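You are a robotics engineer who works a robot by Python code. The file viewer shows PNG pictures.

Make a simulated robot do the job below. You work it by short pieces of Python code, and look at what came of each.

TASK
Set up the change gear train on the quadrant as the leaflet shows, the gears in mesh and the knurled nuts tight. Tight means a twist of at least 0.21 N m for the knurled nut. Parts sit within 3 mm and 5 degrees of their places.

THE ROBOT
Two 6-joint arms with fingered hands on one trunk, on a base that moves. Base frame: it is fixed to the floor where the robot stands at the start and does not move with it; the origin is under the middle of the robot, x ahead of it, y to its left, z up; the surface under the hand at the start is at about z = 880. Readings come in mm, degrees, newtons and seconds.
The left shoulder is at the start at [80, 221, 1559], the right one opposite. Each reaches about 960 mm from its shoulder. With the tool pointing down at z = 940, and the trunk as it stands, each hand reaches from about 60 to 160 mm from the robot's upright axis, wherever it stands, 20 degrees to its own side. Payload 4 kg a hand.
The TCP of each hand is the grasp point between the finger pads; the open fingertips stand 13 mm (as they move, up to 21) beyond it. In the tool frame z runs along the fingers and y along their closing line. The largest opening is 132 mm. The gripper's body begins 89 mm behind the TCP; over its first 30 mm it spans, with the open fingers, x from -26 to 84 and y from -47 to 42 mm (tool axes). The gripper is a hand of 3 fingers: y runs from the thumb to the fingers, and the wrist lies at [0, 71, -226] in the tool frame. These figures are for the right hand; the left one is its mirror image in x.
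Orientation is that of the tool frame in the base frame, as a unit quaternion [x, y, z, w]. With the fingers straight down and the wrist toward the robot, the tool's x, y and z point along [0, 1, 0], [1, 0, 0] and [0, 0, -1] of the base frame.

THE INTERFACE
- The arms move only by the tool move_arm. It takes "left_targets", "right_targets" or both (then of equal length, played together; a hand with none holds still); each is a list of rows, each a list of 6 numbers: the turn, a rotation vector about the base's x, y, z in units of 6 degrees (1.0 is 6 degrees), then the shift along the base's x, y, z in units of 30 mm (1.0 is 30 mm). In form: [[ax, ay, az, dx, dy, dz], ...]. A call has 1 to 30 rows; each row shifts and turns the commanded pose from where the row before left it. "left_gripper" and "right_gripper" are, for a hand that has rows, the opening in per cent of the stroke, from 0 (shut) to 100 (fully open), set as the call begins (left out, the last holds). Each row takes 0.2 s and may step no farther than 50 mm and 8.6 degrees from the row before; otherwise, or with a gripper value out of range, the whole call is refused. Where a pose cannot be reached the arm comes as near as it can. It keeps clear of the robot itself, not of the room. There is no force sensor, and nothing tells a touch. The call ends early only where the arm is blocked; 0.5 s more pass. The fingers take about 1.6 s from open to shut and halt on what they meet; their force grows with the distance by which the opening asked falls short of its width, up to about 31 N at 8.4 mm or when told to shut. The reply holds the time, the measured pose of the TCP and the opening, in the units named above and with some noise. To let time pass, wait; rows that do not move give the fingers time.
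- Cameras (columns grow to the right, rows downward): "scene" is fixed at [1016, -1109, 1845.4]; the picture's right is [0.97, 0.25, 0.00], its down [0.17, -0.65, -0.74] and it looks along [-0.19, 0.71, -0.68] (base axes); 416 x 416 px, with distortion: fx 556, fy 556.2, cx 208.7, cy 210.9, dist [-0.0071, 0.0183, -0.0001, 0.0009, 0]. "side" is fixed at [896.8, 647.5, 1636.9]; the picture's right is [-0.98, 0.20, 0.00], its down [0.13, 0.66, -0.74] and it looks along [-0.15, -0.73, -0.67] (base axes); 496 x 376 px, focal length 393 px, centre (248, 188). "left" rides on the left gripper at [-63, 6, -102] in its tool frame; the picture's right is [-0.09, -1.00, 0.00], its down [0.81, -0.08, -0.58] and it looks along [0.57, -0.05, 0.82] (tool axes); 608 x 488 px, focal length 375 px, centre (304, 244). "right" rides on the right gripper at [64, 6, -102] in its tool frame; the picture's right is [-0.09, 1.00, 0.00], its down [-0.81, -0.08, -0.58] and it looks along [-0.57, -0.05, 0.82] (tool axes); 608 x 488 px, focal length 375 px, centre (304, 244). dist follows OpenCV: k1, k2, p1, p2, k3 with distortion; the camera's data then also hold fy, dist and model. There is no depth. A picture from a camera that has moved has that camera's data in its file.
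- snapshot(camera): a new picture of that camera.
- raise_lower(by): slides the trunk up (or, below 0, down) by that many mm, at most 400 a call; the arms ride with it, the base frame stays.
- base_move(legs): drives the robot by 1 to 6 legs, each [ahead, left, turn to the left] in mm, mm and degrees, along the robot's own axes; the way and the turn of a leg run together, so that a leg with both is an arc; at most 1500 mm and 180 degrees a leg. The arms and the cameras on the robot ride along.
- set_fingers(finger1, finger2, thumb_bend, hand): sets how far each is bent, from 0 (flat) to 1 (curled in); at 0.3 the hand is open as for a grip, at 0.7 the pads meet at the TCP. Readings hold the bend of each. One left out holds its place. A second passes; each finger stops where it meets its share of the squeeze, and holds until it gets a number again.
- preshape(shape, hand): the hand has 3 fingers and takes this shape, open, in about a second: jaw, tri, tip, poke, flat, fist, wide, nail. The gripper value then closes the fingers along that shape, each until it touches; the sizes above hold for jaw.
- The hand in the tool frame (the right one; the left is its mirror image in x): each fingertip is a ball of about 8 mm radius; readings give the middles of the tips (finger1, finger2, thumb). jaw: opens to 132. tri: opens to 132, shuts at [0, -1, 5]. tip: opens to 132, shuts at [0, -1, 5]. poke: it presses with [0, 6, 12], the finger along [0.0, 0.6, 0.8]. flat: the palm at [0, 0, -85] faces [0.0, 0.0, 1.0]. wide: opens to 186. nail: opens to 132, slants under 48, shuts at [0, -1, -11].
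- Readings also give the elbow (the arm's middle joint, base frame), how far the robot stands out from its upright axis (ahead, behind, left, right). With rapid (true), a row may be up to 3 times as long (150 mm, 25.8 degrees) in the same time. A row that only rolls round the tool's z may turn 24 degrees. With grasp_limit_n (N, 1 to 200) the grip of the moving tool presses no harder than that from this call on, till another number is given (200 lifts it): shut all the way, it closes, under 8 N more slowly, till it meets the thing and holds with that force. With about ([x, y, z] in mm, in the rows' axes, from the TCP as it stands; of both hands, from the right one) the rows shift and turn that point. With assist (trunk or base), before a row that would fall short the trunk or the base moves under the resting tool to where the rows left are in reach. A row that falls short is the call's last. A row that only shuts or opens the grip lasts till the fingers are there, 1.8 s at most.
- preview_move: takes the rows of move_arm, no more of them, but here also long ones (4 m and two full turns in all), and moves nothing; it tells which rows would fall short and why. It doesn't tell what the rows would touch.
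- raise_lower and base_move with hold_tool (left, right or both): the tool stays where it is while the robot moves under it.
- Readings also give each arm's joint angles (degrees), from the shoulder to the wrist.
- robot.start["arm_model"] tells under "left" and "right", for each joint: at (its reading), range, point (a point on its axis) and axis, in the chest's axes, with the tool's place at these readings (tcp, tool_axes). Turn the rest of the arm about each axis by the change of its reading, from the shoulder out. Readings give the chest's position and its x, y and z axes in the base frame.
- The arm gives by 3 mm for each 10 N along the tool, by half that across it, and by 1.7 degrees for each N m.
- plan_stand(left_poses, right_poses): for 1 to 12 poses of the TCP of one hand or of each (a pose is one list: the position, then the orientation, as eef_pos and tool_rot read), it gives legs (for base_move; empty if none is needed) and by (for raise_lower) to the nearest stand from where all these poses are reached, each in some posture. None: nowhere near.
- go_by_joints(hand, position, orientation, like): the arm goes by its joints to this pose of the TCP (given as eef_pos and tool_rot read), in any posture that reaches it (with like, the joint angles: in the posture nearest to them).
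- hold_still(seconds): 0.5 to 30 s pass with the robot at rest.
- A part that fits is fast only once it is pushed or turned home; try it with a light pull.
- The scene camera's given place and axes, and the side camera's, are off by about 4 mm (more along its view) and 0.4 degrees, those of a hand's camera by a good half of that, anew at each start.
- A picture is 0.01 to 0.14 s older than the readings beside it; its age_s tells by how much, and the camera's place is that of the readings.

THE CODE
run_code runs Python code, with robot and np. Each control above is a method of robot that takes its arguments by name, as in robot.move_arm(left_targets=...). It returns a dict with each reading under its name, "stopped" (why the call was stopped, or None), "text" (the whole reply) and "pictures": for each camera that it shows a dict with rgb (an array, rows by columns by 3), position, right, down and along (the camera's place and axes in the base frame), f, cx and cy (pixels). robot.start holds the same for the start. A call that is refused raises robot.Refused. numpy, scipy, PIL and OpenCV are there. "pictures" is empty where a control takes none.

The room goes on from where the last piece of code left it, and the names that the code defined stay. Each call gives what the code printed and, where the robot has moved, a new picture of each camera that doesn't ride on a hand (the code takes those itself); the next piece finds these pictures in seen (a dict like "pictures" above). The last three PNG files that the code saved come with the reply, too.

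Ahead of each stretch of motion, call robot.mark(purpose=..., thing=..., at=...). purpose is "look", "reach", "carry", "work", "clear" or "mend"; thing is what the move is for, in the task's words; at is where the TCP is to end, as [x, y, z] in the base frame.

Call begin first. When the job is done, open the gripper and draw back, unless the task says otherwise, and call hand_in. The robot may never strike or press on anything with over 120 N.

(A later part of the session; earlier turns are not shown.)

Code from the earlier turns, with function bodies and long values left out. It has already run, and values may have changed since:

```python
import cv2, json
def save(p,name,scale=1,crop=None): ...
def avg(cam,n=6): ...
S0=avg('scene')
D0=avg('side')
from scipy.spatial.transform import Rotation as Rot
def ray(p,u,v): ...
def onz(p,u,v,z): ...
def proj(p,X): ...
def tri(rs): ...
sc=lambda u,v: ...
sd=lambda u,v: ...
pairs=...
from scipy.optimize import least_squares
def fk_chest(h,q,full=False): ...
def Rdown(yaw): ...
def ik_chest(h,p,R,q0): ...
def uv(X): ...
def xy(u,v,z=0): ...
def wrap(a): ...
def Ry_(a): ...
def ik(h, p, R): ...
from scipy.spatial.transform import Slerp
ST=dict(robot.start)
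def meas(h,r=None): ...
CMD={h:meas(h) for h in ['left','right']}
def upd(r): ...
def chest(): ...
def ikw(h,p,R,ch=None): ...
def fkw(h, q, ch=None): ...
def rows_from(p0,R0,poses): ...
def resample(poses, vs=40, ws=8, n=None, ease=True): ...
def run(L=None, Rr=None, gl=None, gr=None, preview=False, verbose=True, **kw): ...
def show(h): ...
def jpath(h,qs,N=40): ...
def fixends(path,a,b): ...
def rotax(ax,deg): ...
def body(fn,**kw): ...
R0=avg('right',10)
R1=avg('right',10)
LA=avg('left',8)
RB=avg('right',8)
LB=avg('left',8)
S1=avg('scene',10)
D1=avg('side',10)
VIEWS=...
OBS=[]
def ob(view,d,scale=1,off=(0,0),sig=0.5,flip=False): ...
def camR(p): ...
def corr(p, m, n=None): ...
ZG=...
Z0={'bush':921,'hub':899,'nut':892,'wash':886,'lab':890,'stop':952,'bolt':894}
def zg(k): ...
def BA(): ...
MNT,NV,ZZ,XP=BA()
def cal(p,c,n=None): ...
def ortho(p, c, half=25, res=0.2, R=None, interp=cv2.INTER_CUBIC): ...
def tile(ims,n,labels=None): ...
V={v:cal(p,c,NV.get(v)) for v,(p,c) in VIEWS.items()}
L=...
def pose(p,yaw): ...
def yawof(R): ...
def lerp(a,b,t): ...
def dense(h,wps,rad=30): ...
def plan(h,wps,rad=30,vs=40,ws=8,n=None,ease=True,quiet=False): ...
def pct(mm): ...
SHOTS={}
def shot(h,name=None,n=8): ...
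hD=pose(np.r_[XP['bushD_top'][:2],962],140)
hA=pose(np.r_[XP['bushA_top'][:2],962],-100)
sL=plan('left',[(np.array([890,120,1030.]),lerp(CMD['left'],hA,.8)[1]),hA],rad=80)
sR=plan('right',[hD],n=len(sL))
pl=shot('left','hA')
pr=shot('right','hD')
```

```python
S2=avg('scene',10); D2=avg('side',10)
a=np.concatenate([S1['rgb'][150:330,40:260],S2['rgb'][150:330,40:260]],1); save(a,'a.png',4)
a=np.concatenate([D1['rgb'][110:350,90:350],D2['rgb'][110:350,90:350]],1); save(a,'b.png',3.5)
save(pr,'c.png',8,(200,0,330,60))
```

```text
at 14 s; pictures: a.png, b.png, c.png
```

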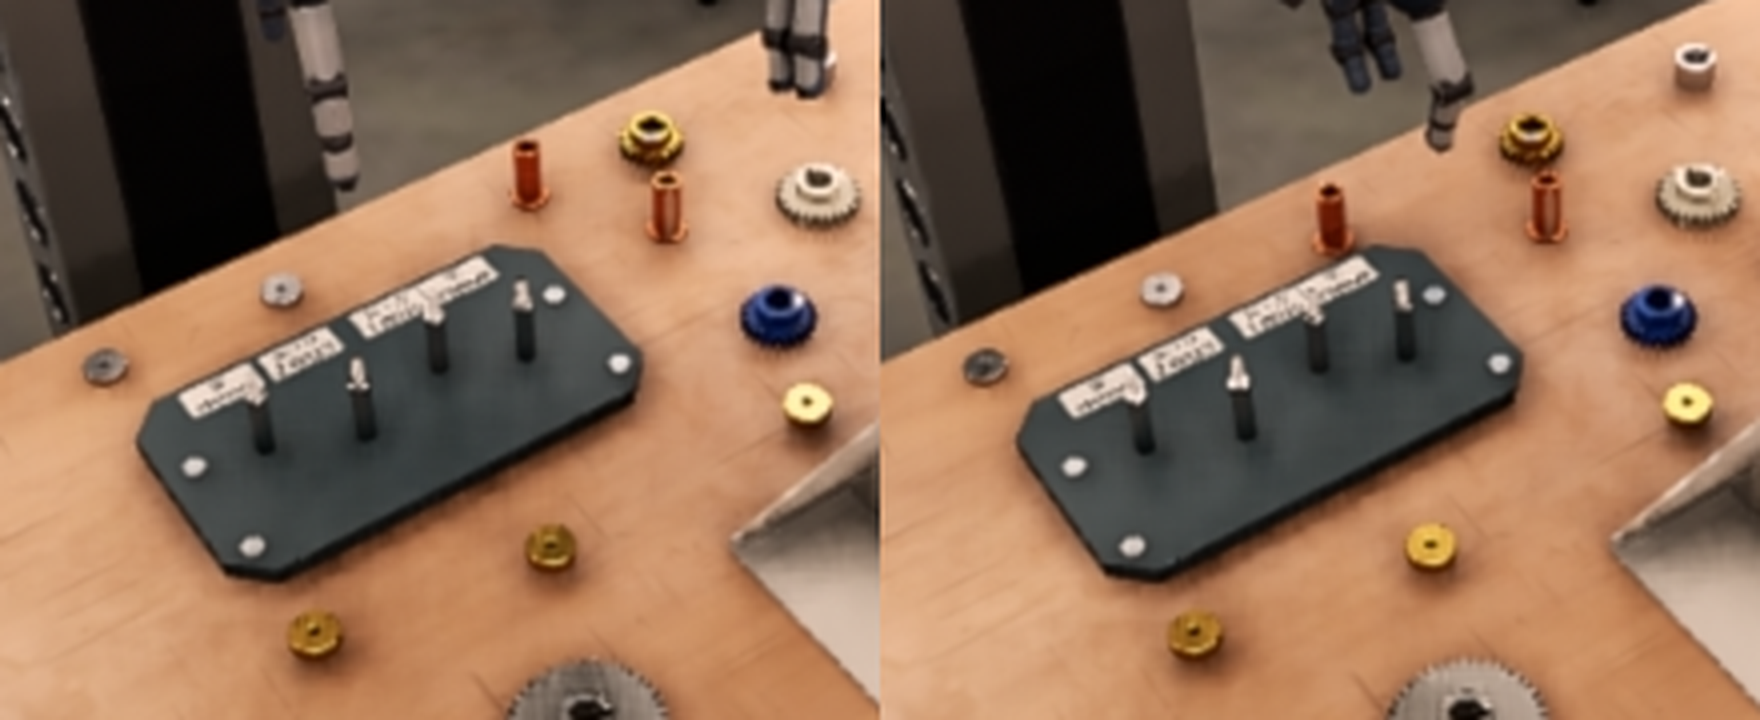

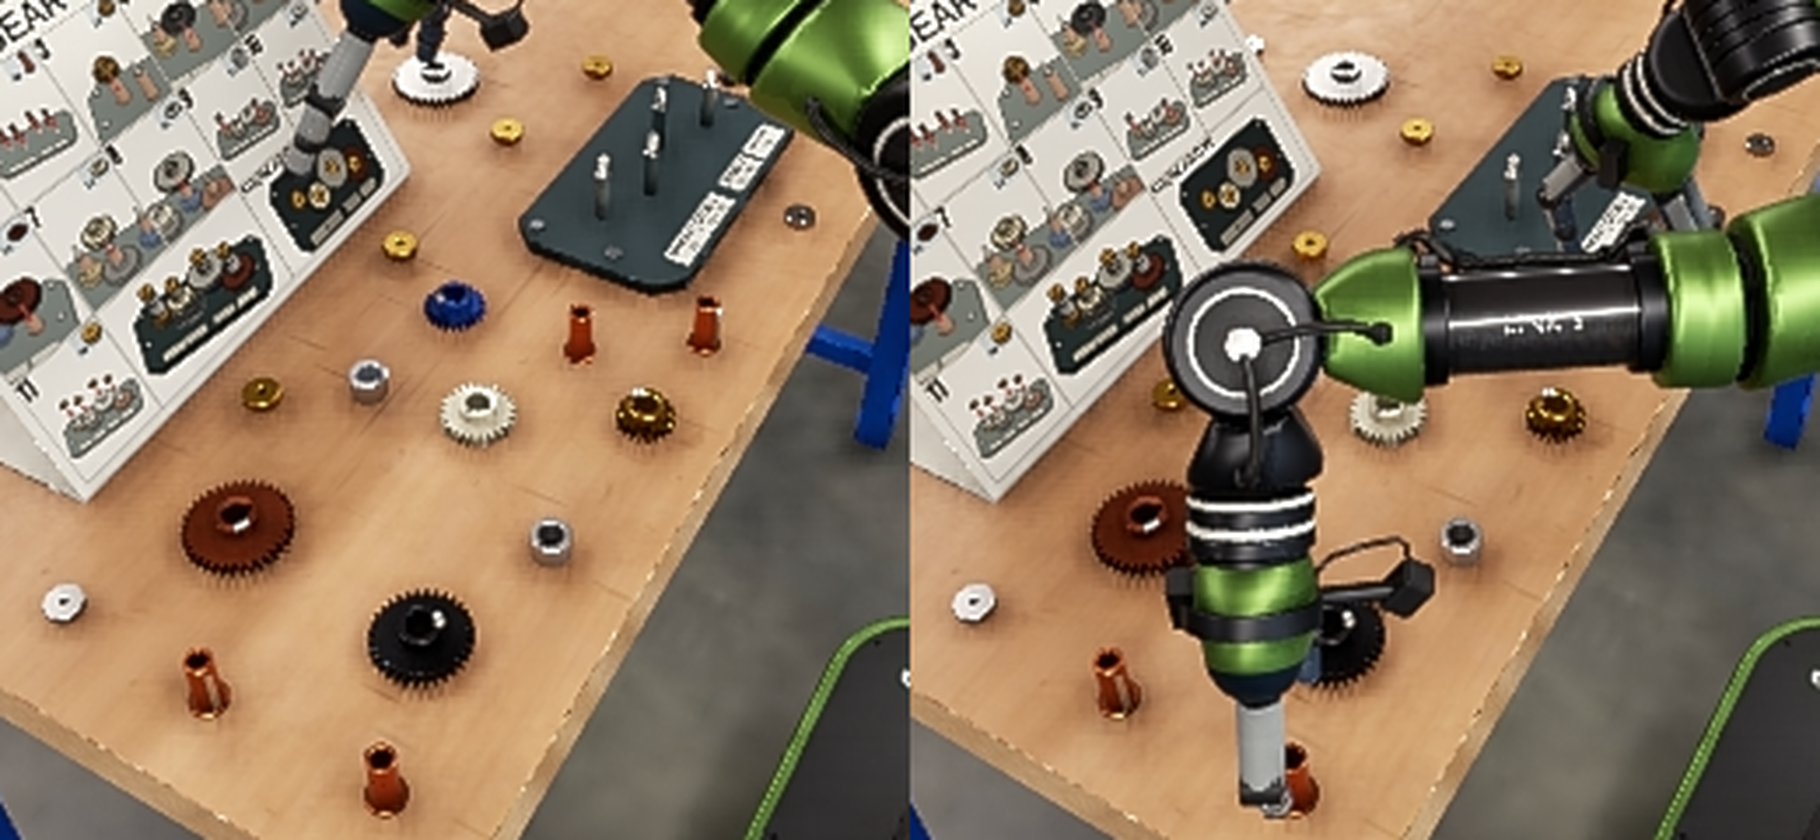

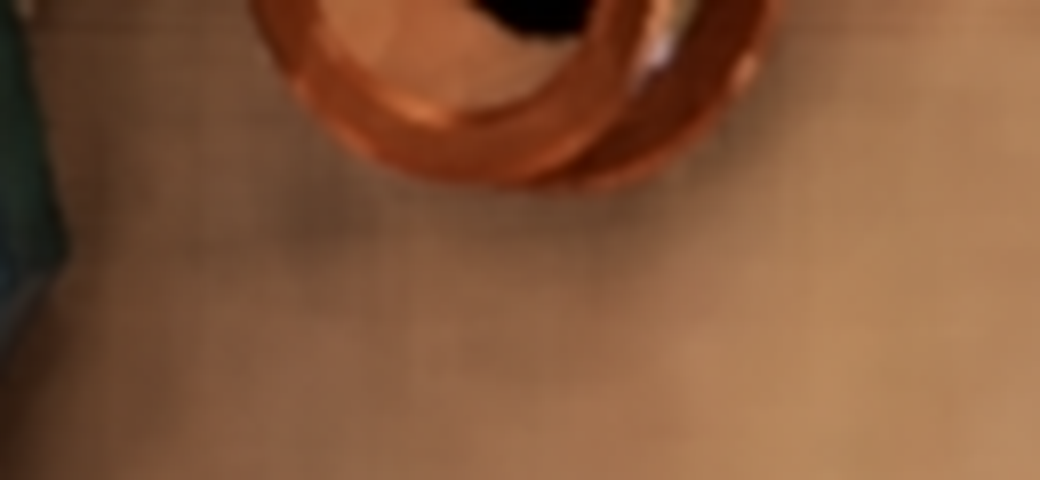

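```python
Sc=cal(S2,'scene'); print('bushD scene',onz(Sc,40+(1329-880)/4-.5,150+191/4-.5,ZZ['bush']))
cr=cal(pr,'right'); cl=cal(pl,'left')
print('bushD right',onz(cr,200+455/8-.5,185/8-.5,ZZ['bush']), cr['position'])
def grid(im,half,res,step=5):
    im=im.copy(); n=im.shape[0]
    for t in np.arange(-(half//step)*step,half+.1,step):
        k=int(round((t+half)/res)); 
        for s in np.arange(-(half//step)*step,half+.1,step):
            j=int(round((s+half)/res)); cv2.circle(im,(k,j),1 if (t or s) else 3,(0,255,255),-1)
    return im
def gam(im,g=0.6): return (255*(im/255.)**g).astype(np.uint8)
ims=[grid(gam(ortho(cl,XP['bushA_top'],20,0.05)),20,0.05),grid(gam(ortho(cl,XP['g32'],20,0.05),.5),20,0.05),grid(gam(ortho(cl,XP['bushB_top'],20,0.05)),20,0.05),grid(gam(ortho(cl,XP['g32']-[0,0,8],40,0.1),.5),40,0.1)]
save(tile(ims,2),'a.png')
```

```text
bushD scene [ 603.99 -123.81  924.09]
bushD right [ 611.14 -116.75  924.09] [ 590.37 -114.11 1069.1 ]
at 14 s; pictures: a.png
```

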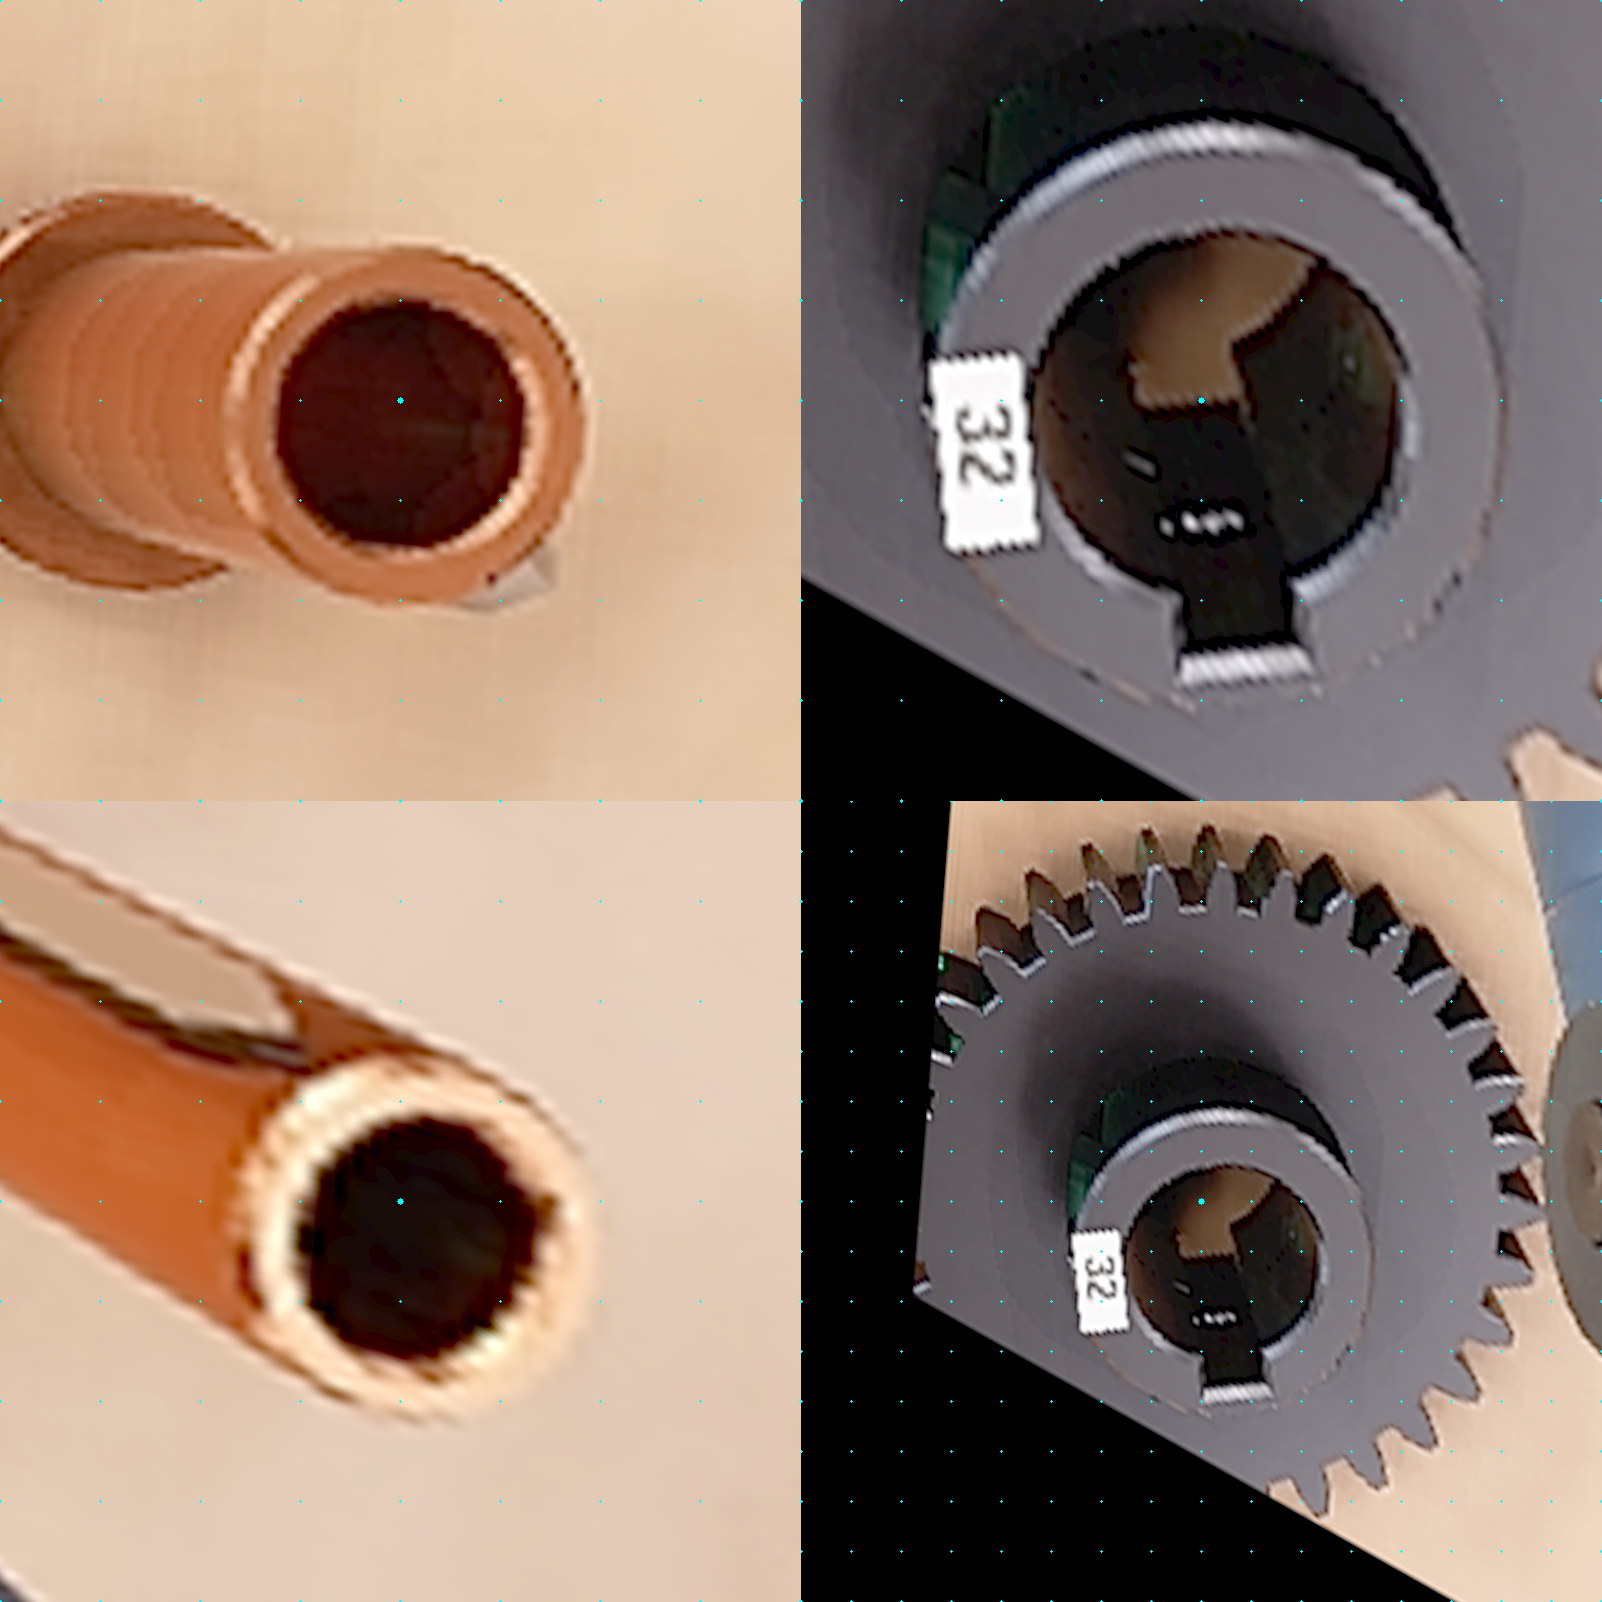

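```python
from scipy.ndimage import map_coordinates, gaussian_filter
def circ(c,r,a0=0,a1=360,n=48,R=None):
    a=np.radians(np.linspace(a0,a1,n,endpoint=(a1-a0)<360)); e=np.stack([np.cos(a),np.sin(a),0*a],1); t=np.stack([-np.sin(a),np.cos(a),0*a],1)
    if R is not None: e=e@R.T; t=t@R.T
    return np.asarray(c)+r*e,t     # normal (right of tangent seen from above) points outward
def seg(a,b,n=12,m=0.08):
    a=np.asarray(a,float);b=np.asarray(b,float); s=np.linspace(m,1-m,n)[:,None]; d=(b-a)/np.linalg.norm(b-a); return a+(b-a)*s,np.tile(d,(n,1))
def sil(p,c,axis,r,h0,h1,n=14,sides=(1,-1)):
    # silhouette lines of a cylinder
    w=p['position']-c; w=w-axis*(w@axis); L=np.linalg.norm(w); w/=L; s=np.cross(axis,w); ca=min(r/L,.999); sa=np.sqrt(1-ca*ca); out=[]
    for k in sides:
        e=c+r*(w*ca+k*s*sa); out.append(seg(e+axis*h0,e+axis*h1,n,0) if k<0 else seg(e+axis*h1,e+axis*h0,n,0))
    return out
def flt(p):
    if 'F' not in p: p['F']=gaussian_filter(np.sqrt(p['rgb'].astype(np.float32)/255+.02),(0.6,0.6,0))
    return p['F']
def efit(p,model,x0,prior=None,wins=(6,3,2,1.5),mask=None,minresp=0.01,camf=None):
    # model(x)-> list of (pts,tan,polarity). polarity +1: brighter on the outward side; 0 any
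    F=flt(p); x=np.array(x0,float); H,W=F.shape[:2]
    def geo(x):
        q=camf(x) if camf else p; E=model(x); Pp=np.concatenate([e[0] for e in E]); T=np.concatenate([e[1] for e in E]); pol=np.concatenate([np.full(len(e[0]),e[2]) for e in E])
        u=proj(q,Pp); t=proj(q,Pp+T*.05)-u; t/=np.linalg.norm(t,axis=1,keepdims=True); return u,t,pol
    for w in wins:
        u,t,pol=geo(x); nrm=np.stack([-t[:,1],t[:,0]],1); s=np.arange(-w-.5,w+.51,.25); prof=0
        for k in (-1,0,1):
            Q=u[:,None]+nrm[:,None]*s[None,:,None]+t[:,None]*k*.8
            prof=prof+np.stack([map_coordinates(F[...,c],[Q[...,1],Q[...,0]],order=1,mode='nearest') for c in range(3)],-1)/3
        g=prof[:,4:]-prof[:,:-4]; s=s[2:-2]
        G=np.where(pol[:,None]==0,np.linalg.norm(g,axis=2)/1.73,g.mean(2)*pol[:,None]); Gw=G*np.exp(-.5*(s/(w*1.2))**2)
        i=Gw.argmax(1); ok=(i>0)&(i<len(s)-1); i=np.clip(i,1,len(s)-2); ar=np.arange(len(i))
        a,b,c=G[ar,i-1],G[ar,i],G[ar,i+1]; d=s[i]+np.clip(.25*.5*(a-c)/np.minimum(a-2*b+c,-1e-9),-.4,.4)
        ok&=(b>minresp)&(u[:,0]>3)&(u[:,0]<W-4)&(u[:,1]>3)&(u[:,1]<H-4)
        if mask is not None: ok&=~mask[np.clip(u[:,1].round().astype(int),0,H-1),np.clip(u[:,0].round().astype(int),0,W-1)]
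        tgt=u+nrm*d[:,None]; wt=np.sqrt(np.clip(b/0.06,0.05,1))*ok
        def f(y):
            r=((geo(y)[0]-tgt)*nrm).sum(1)*wt/.4
            return np.r_[r,(y-x0)/prior] if prior is not None else r
        sol=least_squares(f,x,loss='cauchy',f_scale=max(1,w/2)); x=sol.x
    r=((geo(x)[0]-tgt)*nrm).sum(1); inl=ok&(np.abs(r)<.7)
    return x,dict(tgt=tgt,ok=ok,inl=inl,u=geo(x)[0],r=r,frac=inl.mean(),rms=float(np.sqrt((r[inl]**2).mean())) if inl.any() else 9)
def overlay(p,info,scale=6,pad=15,g=0.7,size=None,extra=None):
    u=info['u']; H,W=p['rgb'].shape[:2]; lo=np.maximum(np.floor(u.min(0)-pad),0).astype(int); hi=np.minimum(np.ceil(u.max(0)+pad),[W,H]).astype(int)
    if size: scale=size/max(hi-lo)
    im=cv2.resize(gam(p['rgb'][lo[1]:hi[1],lo[0]:hi[0]],g),None,fx=scale,fy=scale,interpolation=cv2.INTER_CUBIC)
    for q,k in zip(u,info['inl']): cv2.circle(im,tuple(((q-lo+.5)*scale*8).round().astype(int)),14,(0,255,0) if k else (255,0,255),-1,cv2.LINE_AA,3)
    if extra is not None:
        for q in extra: cv2.circle(im,tuple(((q-lo+.5)*scale*8).round().astype(int)),12,(0,200,255),-1,cv2.LINE_AA,3)
    if size:
        o=np.zeros((size+2,size+2,3),np.uint8); o[:im.shape[0],:im.shape[1]]=im; im=o
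    return im
ZA=np.array([0,0,1.])
def azc(p,c): d=p['position']-c; return np.degrees(np.arctan2(d[1],d[0]))
def bush_model(p,c,Ro=9,Ri=6.25,Rf=12.5,H=42,hf=3,R=None,lo=None):
    ax=ZA if R is None else R[:,2]; a=azc(p,c)
    E=[circ(c-ax*.7,Ro,a+100,a+260,20,R)+(0,), circ(c-ax*.7,Ri,a+110,a+250,18,R)+(1,), circ(c-ax*.3,Ri+.3,a-70,a+70,18,R)+(1,)]
    E+=[e+(0,) for e in sil(p,c,ax,Ro,-(lo or H-12),-2)]
    E+=[circ(c-ax*(H-.5),Rf,a-80,a+80,24,R)+(0,)]
    return E
ims=[]
for nm,p,k in [('hA',cl,'bushA_top'),('hA',cl,'bushB_top'),('RB',V['RB'],'bushD_top'),('RB',V['RB'],'bushC_top')]:
    c=XP[k]+([0.3,-1.3,0] if nm=='hA' else 0)
    x,inf=efit(p,lambda x:bush_model(p,np.r_[x[:2],c[2]],x[2],x[3],x[4],x[5]),[c[0],c[1],9,6.25,12.5,42],prior=np.array([3,3,.5,.5,1,2]))
    print(k,x,x[:2]-XP[k][:2],inf['frac'],inf['rms']); ims.append(overlay(p,inf,size=700))
save(tile(ims,2),'a.png')
```

```text
bushA_top [917.9  250.27   9.11   6.29  13.04  44.03] [ 0.39 -1.34] 0.8796296296296297 0.1842234138586289
bushB_top [1019.06  167.07    8.98    6.18   13.35   42.02] [ 1.52 -2.31] 0.8333333333333334 0.24280152328378773
bushD_top [637.6  -68.94   8.76   5.82  12.49  38.98] [0.88 0.53] 0.8055555555555556 0.29453803121590344
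bushC_top [734.27 -78.04   8.35   5.26  12.42  39.61] [0.82 0.25] 0.7870370370370371 0.228700058640001
at 14 s; pictures: a.png
```

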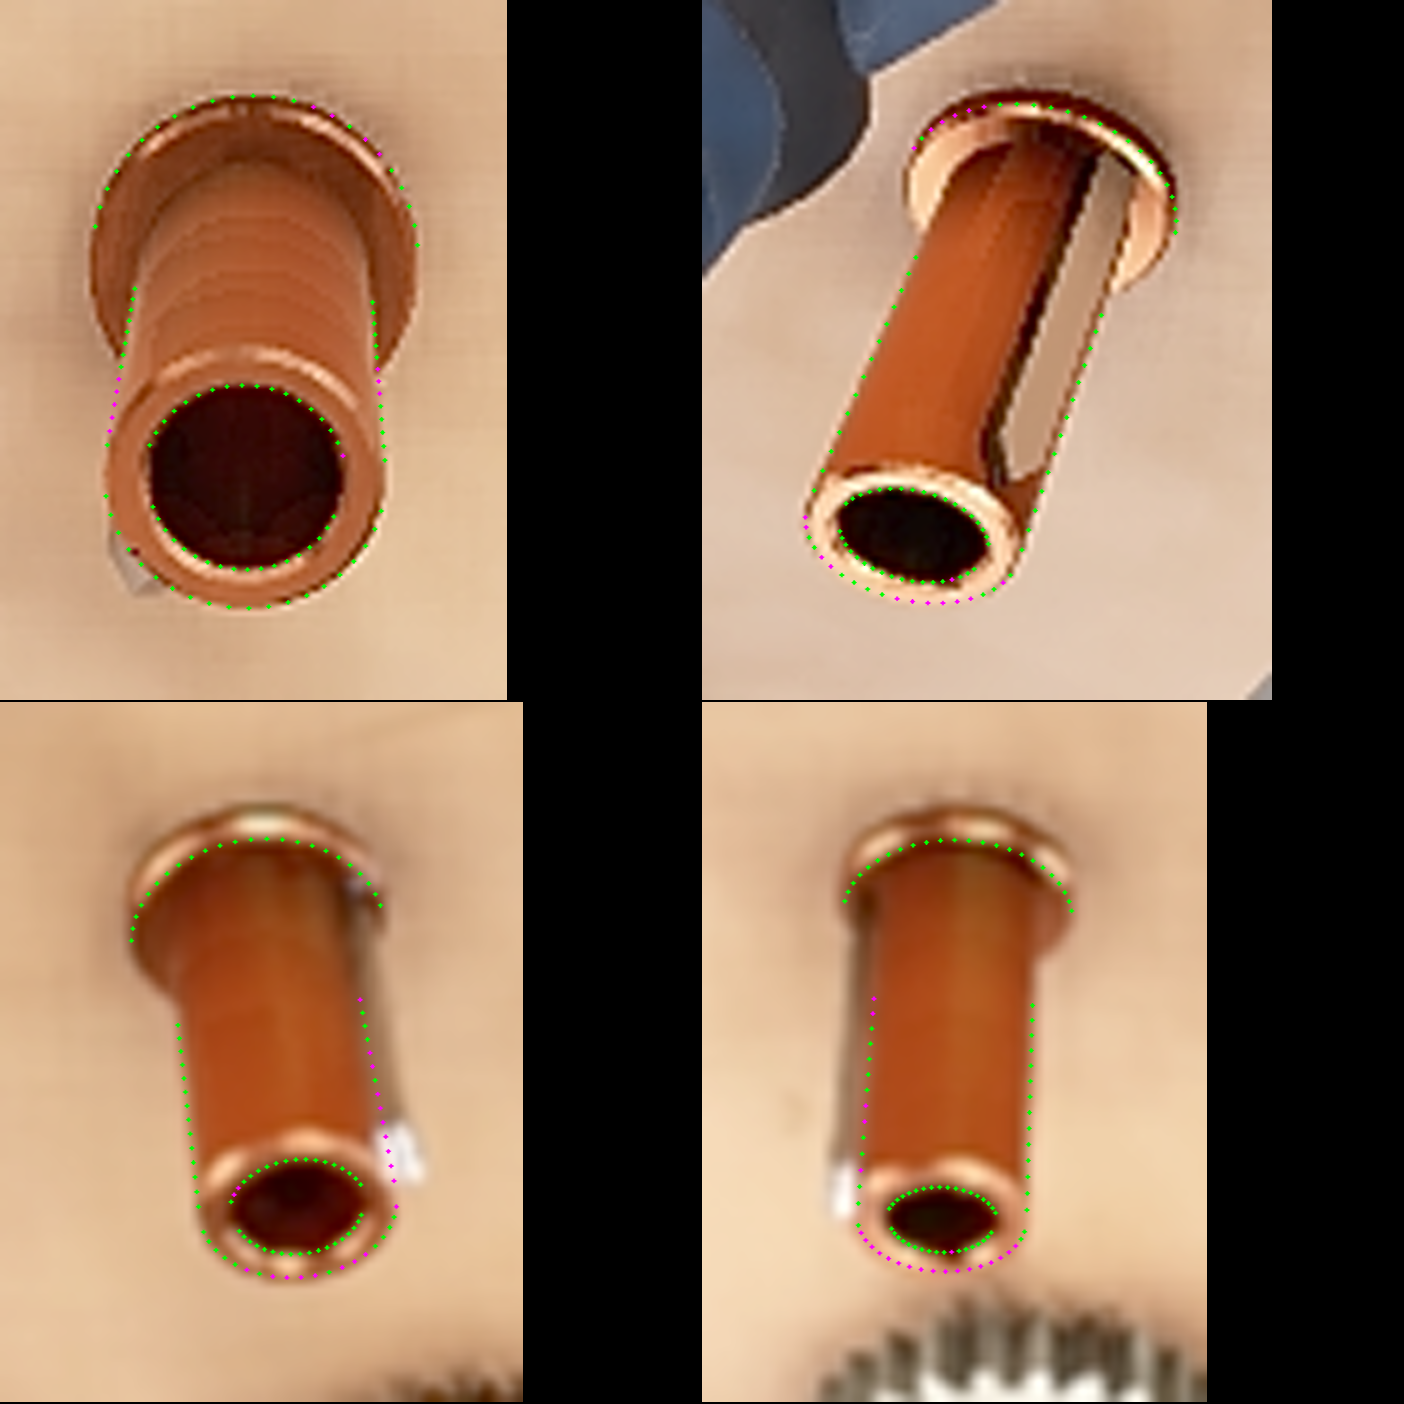

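```python
def tgt(h,p,yaw=None,R=None):
    # command that should bring the measured TCP to p (takes out the present tracking offset)
    off=OFF[h]; return (np.array(p,float)-off, Rdown(yaw) if R is None else R)
OFF={h:meas(h)[0]-CMD[h][0] for h in CMD}
def sync():
    for h in CMD: OFF[h]=meas(h)[0]-CMD[h][0]
def addob(view,k,X,p,sig=.3):
    u=proj(p,X); OBS.append((view,k,u[0],u[1],sig))
VIEWS['hA']=(SHOTS['hA'],'left')
addob('hA','bushA_top',[917.9,250.27,ZZ['bush']],cl); addob('hA','bushB_top',[1019.06,167.07,ZZ['bush']],cl,.6); addob('hA','g32',XP['g32']+[1.0,-0.8,0],cl,.6)
# key of bush A
def key_pts(c,ang,h0=-6,h1=-38,R=None):
    e=np.array([np.cos(np.radians(ang)),np.sin(np.radians(ang)),0]); t=np.cross(ZA,e)
    return np.array([c+e*r+t*s+ZA*h for r,s in((11.3,2.5),(11.3,-2.5)) for h in np.linspace(h0,h1,8)]+[c+e*11.3+ZA*-2.5])
ims=[]
cA=np.array([917.9,250.27,ZZ['bush']])
x,inf=efit(cl,lambda x:bush_model(cl,np.r_[x[:2],cA[2]],9,6.25,13,43.5),cA[:2])
for a in (-66,-58,-50): ims.append(overlay(cl,inf,size=600,extra=proj(cl,key_pts(cA,a))))
cB=np.array([1019.06,167.07,ZZ['bush']])
x,inf=efit(cl,lambda x:bush_model(cl,np.r_[x[:2],cA[2]],9,6.25,13,43.5),cB[:2])
for a in (110,118,126): ims.append(overlay(cl,inf,size=600,extra=proj(cl,key_pts(cB,a))))
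save(tile(ims,3),'a.png')
```

```text
at 14 s; pictures: a.png
```

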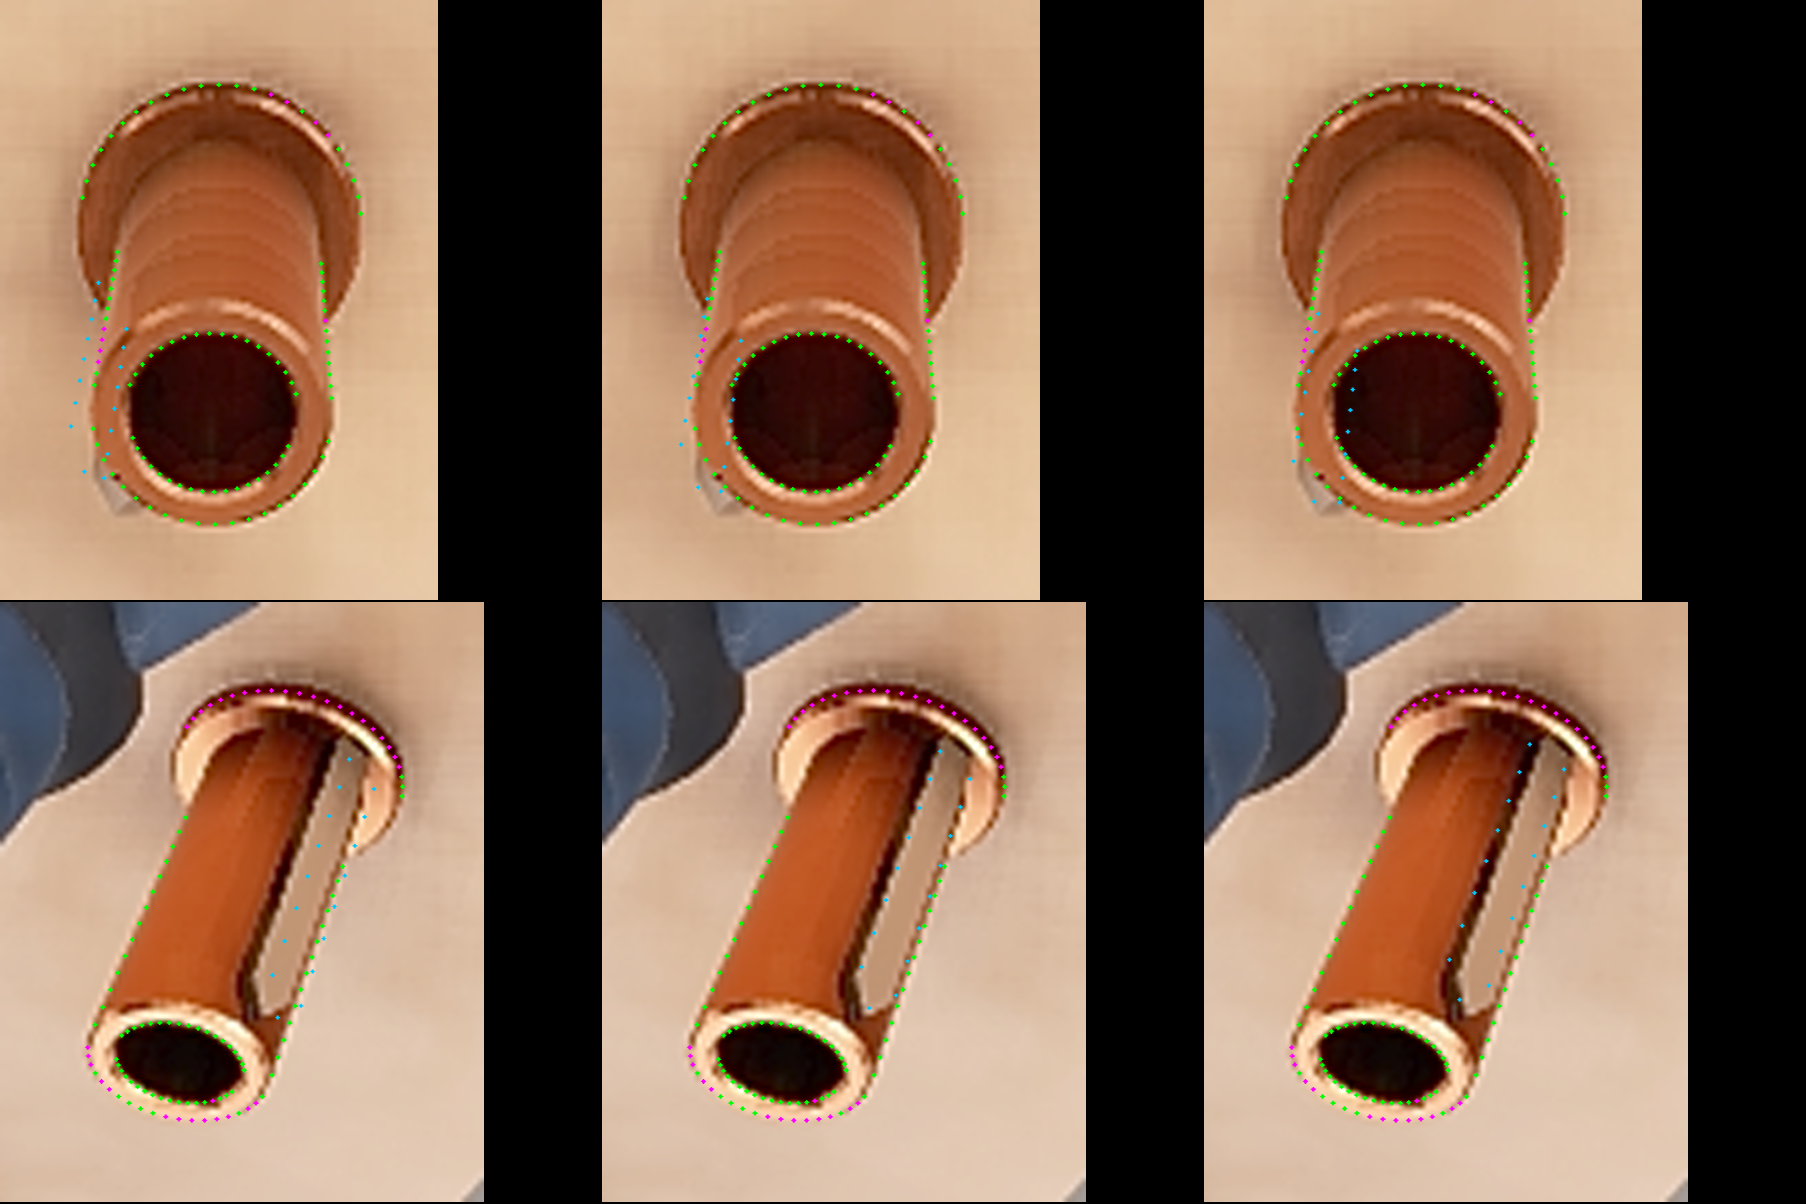

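```python
sL=plan('left',[tgt('left',[917.9,250.3,915],-48)],vs=12)
sR=plan('right',[tgt('right',[604,-123.8,950],140)],n=len(sL))
robot.mark(purpose='reach',thing='keyed bushes',at=[917.9,250.3,915])
run(sL,sR,gl=pct(42),gr=pct(45))
pl=shot('left','gA'); pr=shot('right','hD2'); cl=cal(pl,'left'); cr=cal(pr,'right')
print(ST['left_fingertips'],ST['right_fingertips'])
def fitbush(p,c,key=None,size=700,wins=(10,6,3,2,1.5),**kw):
    x,inf=efit(p,lambda x:bush_model(p,np.r_[x[:2],c[2]],9,6.25,13,43.5,**kw),c[:2],wins=wins)
    c=np.r_[x,c[2]]; print('bush',c,inf['frac'],inf['rms'])
    return c,overlay(p,inf,size=size,extra=None if key is None else proj(p,key_pts(c,key)))
cA,i1=fitbush(cl,cA,-48); cD,i2=fitbush(cr,np.array([604,-123.8,ZZ['bush']]),140)
save(tile([i1,i2],2),'a.png'); save(np.concatenate([pl['rgb'],pr['rgb']],1),'b.png',1.5)
```

```text
left rows 8 min margin 4.9 max joint step 6.8
right rows 8 min margin 45.4 max joint step 1.2
t=16.2 left pos [915.9 247.9 918. ] err [ 0.1  -0.41  0.  ] roterr [-0.   -0.    0.09] open 41.9
t=16.2 right pos [ 604.3 -123.6  951.3] err [0.88 0.87 1.  ] roterr [ 0.2  -0.16 -0.1 ] open 45.2
[[-11.8, 29.3, 5.0], [11.8, 28.8, 5.3], [0.3, -30.0, 3.6]] [[12.0, 30.0, 5.2], [-12.2, 30.1, 4.7], [0.0, -30.6, 3.7]]
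bush [917.91 251.72 924.09] 0.7222222222222222 0.3080786935581665
bush [ 603.66 -122.57  924.09] 0.7407407407407407 0.31708700527943323
at 16 s; pictures: scene, side, a.png, b.png
```

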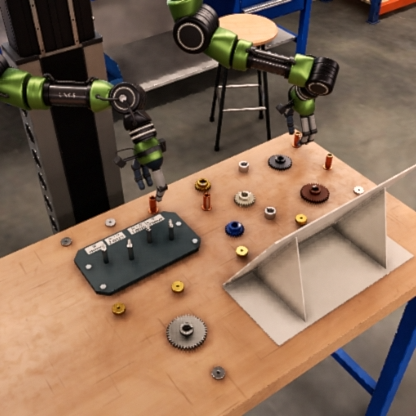

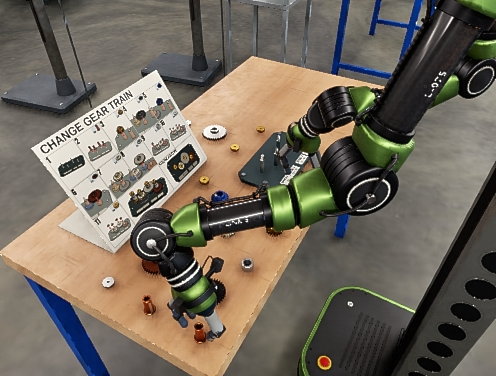

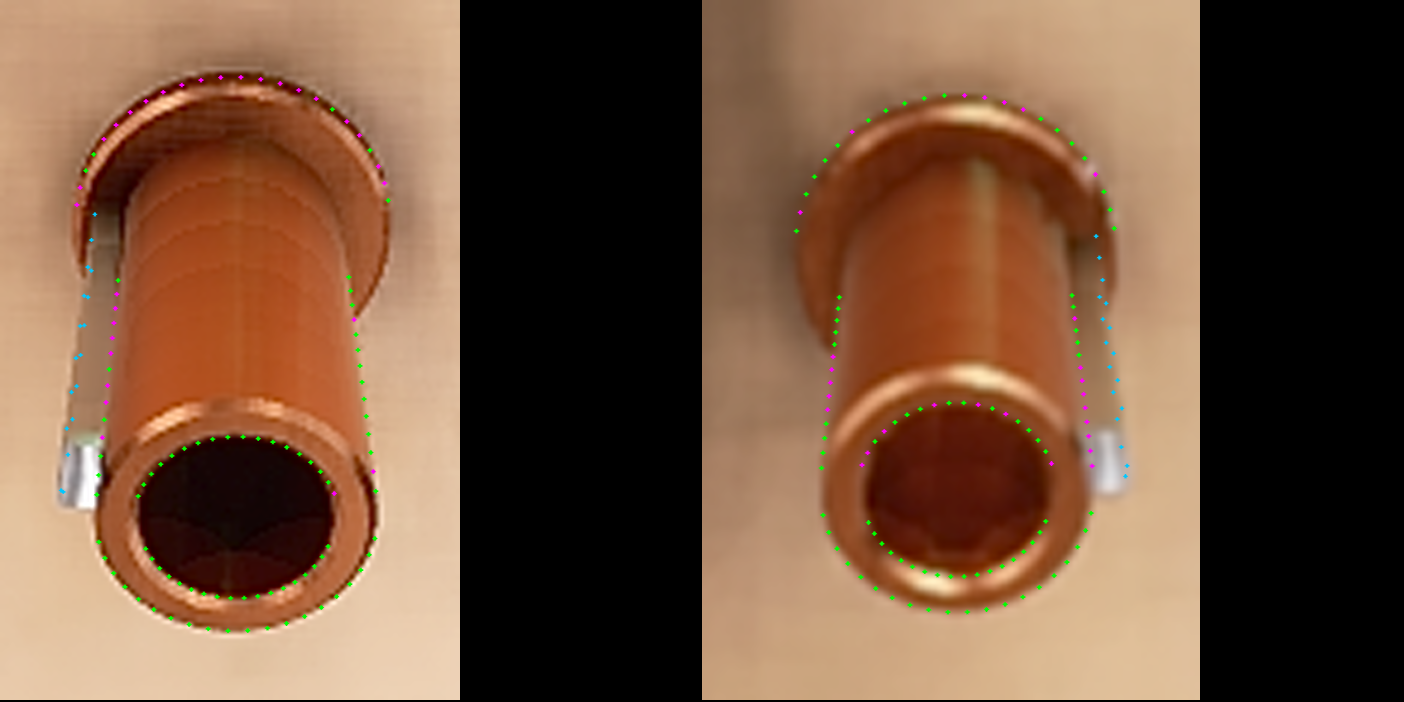

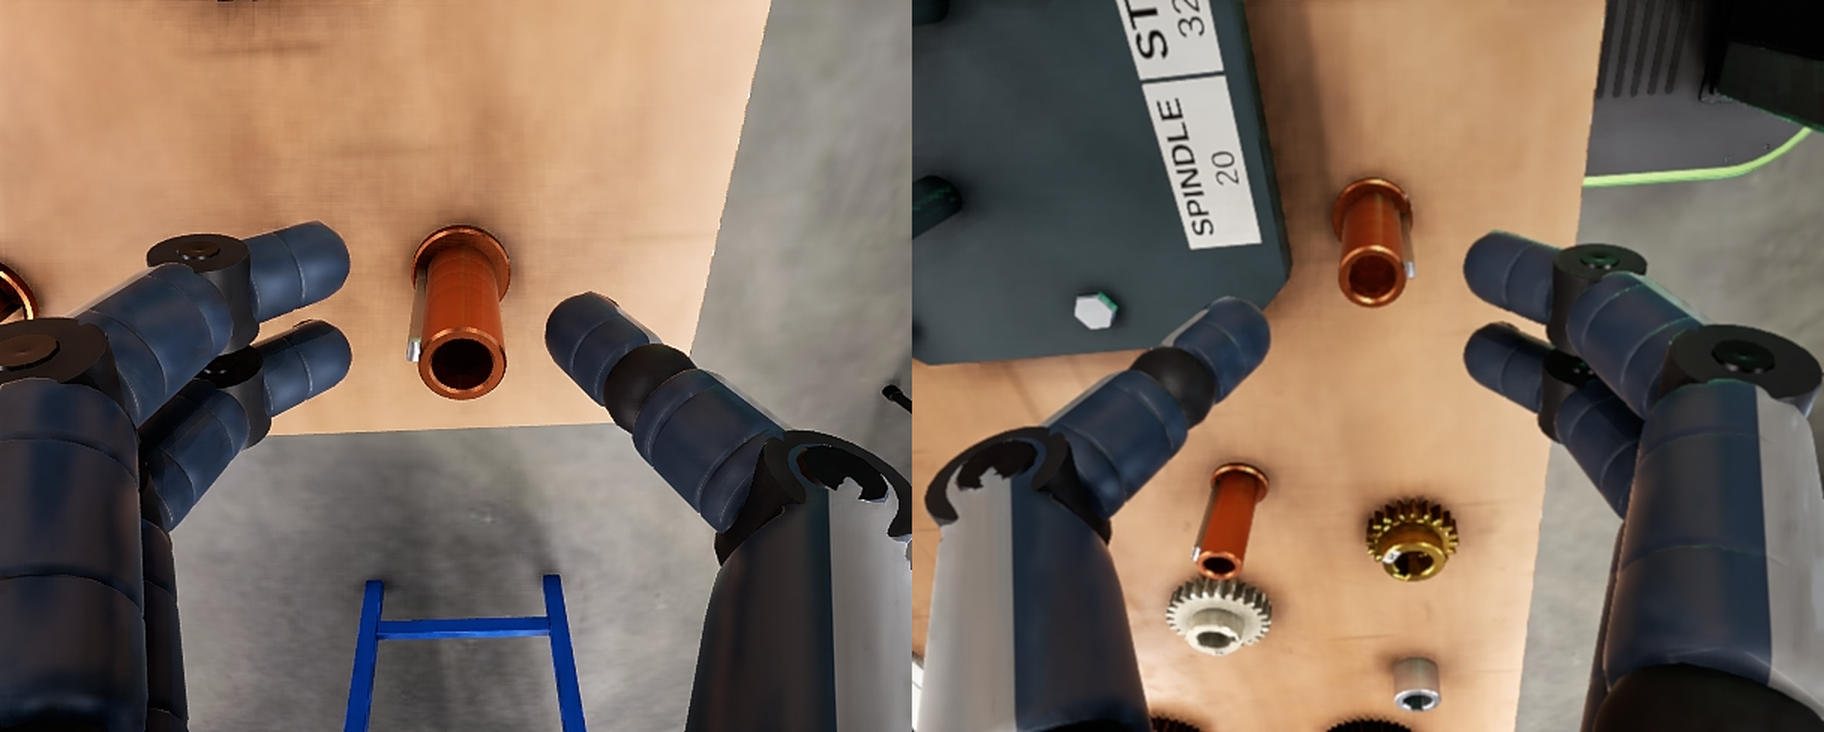

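```python
OFF={'left':np.zeros(3),'right':np.array([.7,.7,.4])}
def resample(poses,vs=40,ws=8,n=None,ease=True):
    ps=np.array([p for p,R in poses]); Rs=Rot.from_matrix([R for p,R in poses])
    d=np.maximum(np.linalg.norm(np.diff(ps,axis=0),axis=1)/vs,np.degrees((Rs[1:]*Rs[:-1].inv()).magnitude())/ws)+1e-7
    s=np.r_[0,np.cumsum(d)]; S=s[-1]
    head,tail=([.5],[.65,.35,.12]) if ease and S>3 else (([.5],[.4]) if ease and S>1.2 else ([],[]))
    k=max(int(np.ceil(S-sum(head)-sum(tail)-1e-4)),1,(n or 0)-len(head)-len(tail))
    w=np.array(head+[1.]*k+tail)
    t=np.clip(np.cumsum(w)/w.sum()*S,0,S); sl=Slerp(s,Rs)
    return [(np.array([np.interp(x,s,ps[:,i]) for i in range(3)]),sl(x).as_matrix()) for x in t]
def grip(gl=None,gr=None,f=None,n=1,**kw):
    if f is not None: kw['grasp_limit_n']=f
    r=run([CMD['left']]*n if gl is not None else None,[CMD['right']]*n if gr is not None else None,gl,gr,**kw)
    for h,g in (('left',gl),('right',gr)):
        if g is not None: print(h,'tips',ST[h+'_fingertips'],ST[h+'_bend'])
    return r
Rl=CMD['left'][1]; Rr_=CMD['right'][1]
pL=CMD['left'][0]+Rl@[3.6,-2.3,3]
sL=plan('left',[(pL,Rl)],vs=3); sR=plan('right',[tgt('right',np.r_[cD[:2],915]-Rr_[:,1]*1,140)],vs=14)
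robot.mark(purpose='reach',thing='keyed bushes',at=[603.7,-122.6,915])
run(sL,sR)
pl=shot('left','gA2'); pr=shot('right','gD'); 
grip(0,0,f=14)
pl2=shot('left','cA'); pr2=shot('right','cD')
save(np.concatenate([np.concatenate([a['rgb'][100:340,150:460],b['rgb'][100:340,150:460]],1) for a,b in ((pl,pr),(pl2,pr2))],0),'b.png',3)
```

```text
left rows 3 min margin 5.1 max joint step 0.5
right rows 4 min margin 46.2 max joint step 2.4
t=17.6 left pos [917.4 251.9 914.3] err [ 0.46 -0.53 -0.7 ] roterr [-0.11 -0.04  0.09] open 41.9
t=17.6 right pos [ 603.3 -125.2  912.5] err [-0.43 -1.29 -2.1 ] roterr [ 0.2  -0.16 -0.1 ] open 45.2
t=20.1 left pos [917.4 251.9 914.3] err [ 0.46 -0.53 -0.7 ] roterr [-0.11 -0.04  0.09] open 8.5
t=20.1 right pos [ 603.4 -125.4  912.4] err [-0.33 -1.49 -2.2 ] roterr [ 0.2  -0.16 -0.1 ] open 11.2
left tips [[-11.8, 14.8, 5.8], [13.3, 11.0, 5.1], [0.0, -12.6, 4.7]] [0.67, 0.69, 0.68]
right tips [[11.8, 10.7, 5.0], [-11.9, 10.7, 4.6], [0.5, -13.2, 2.7]] [0.68, 0.68, 0.66]
at 20 s; pictures: scene, side, b.png
```

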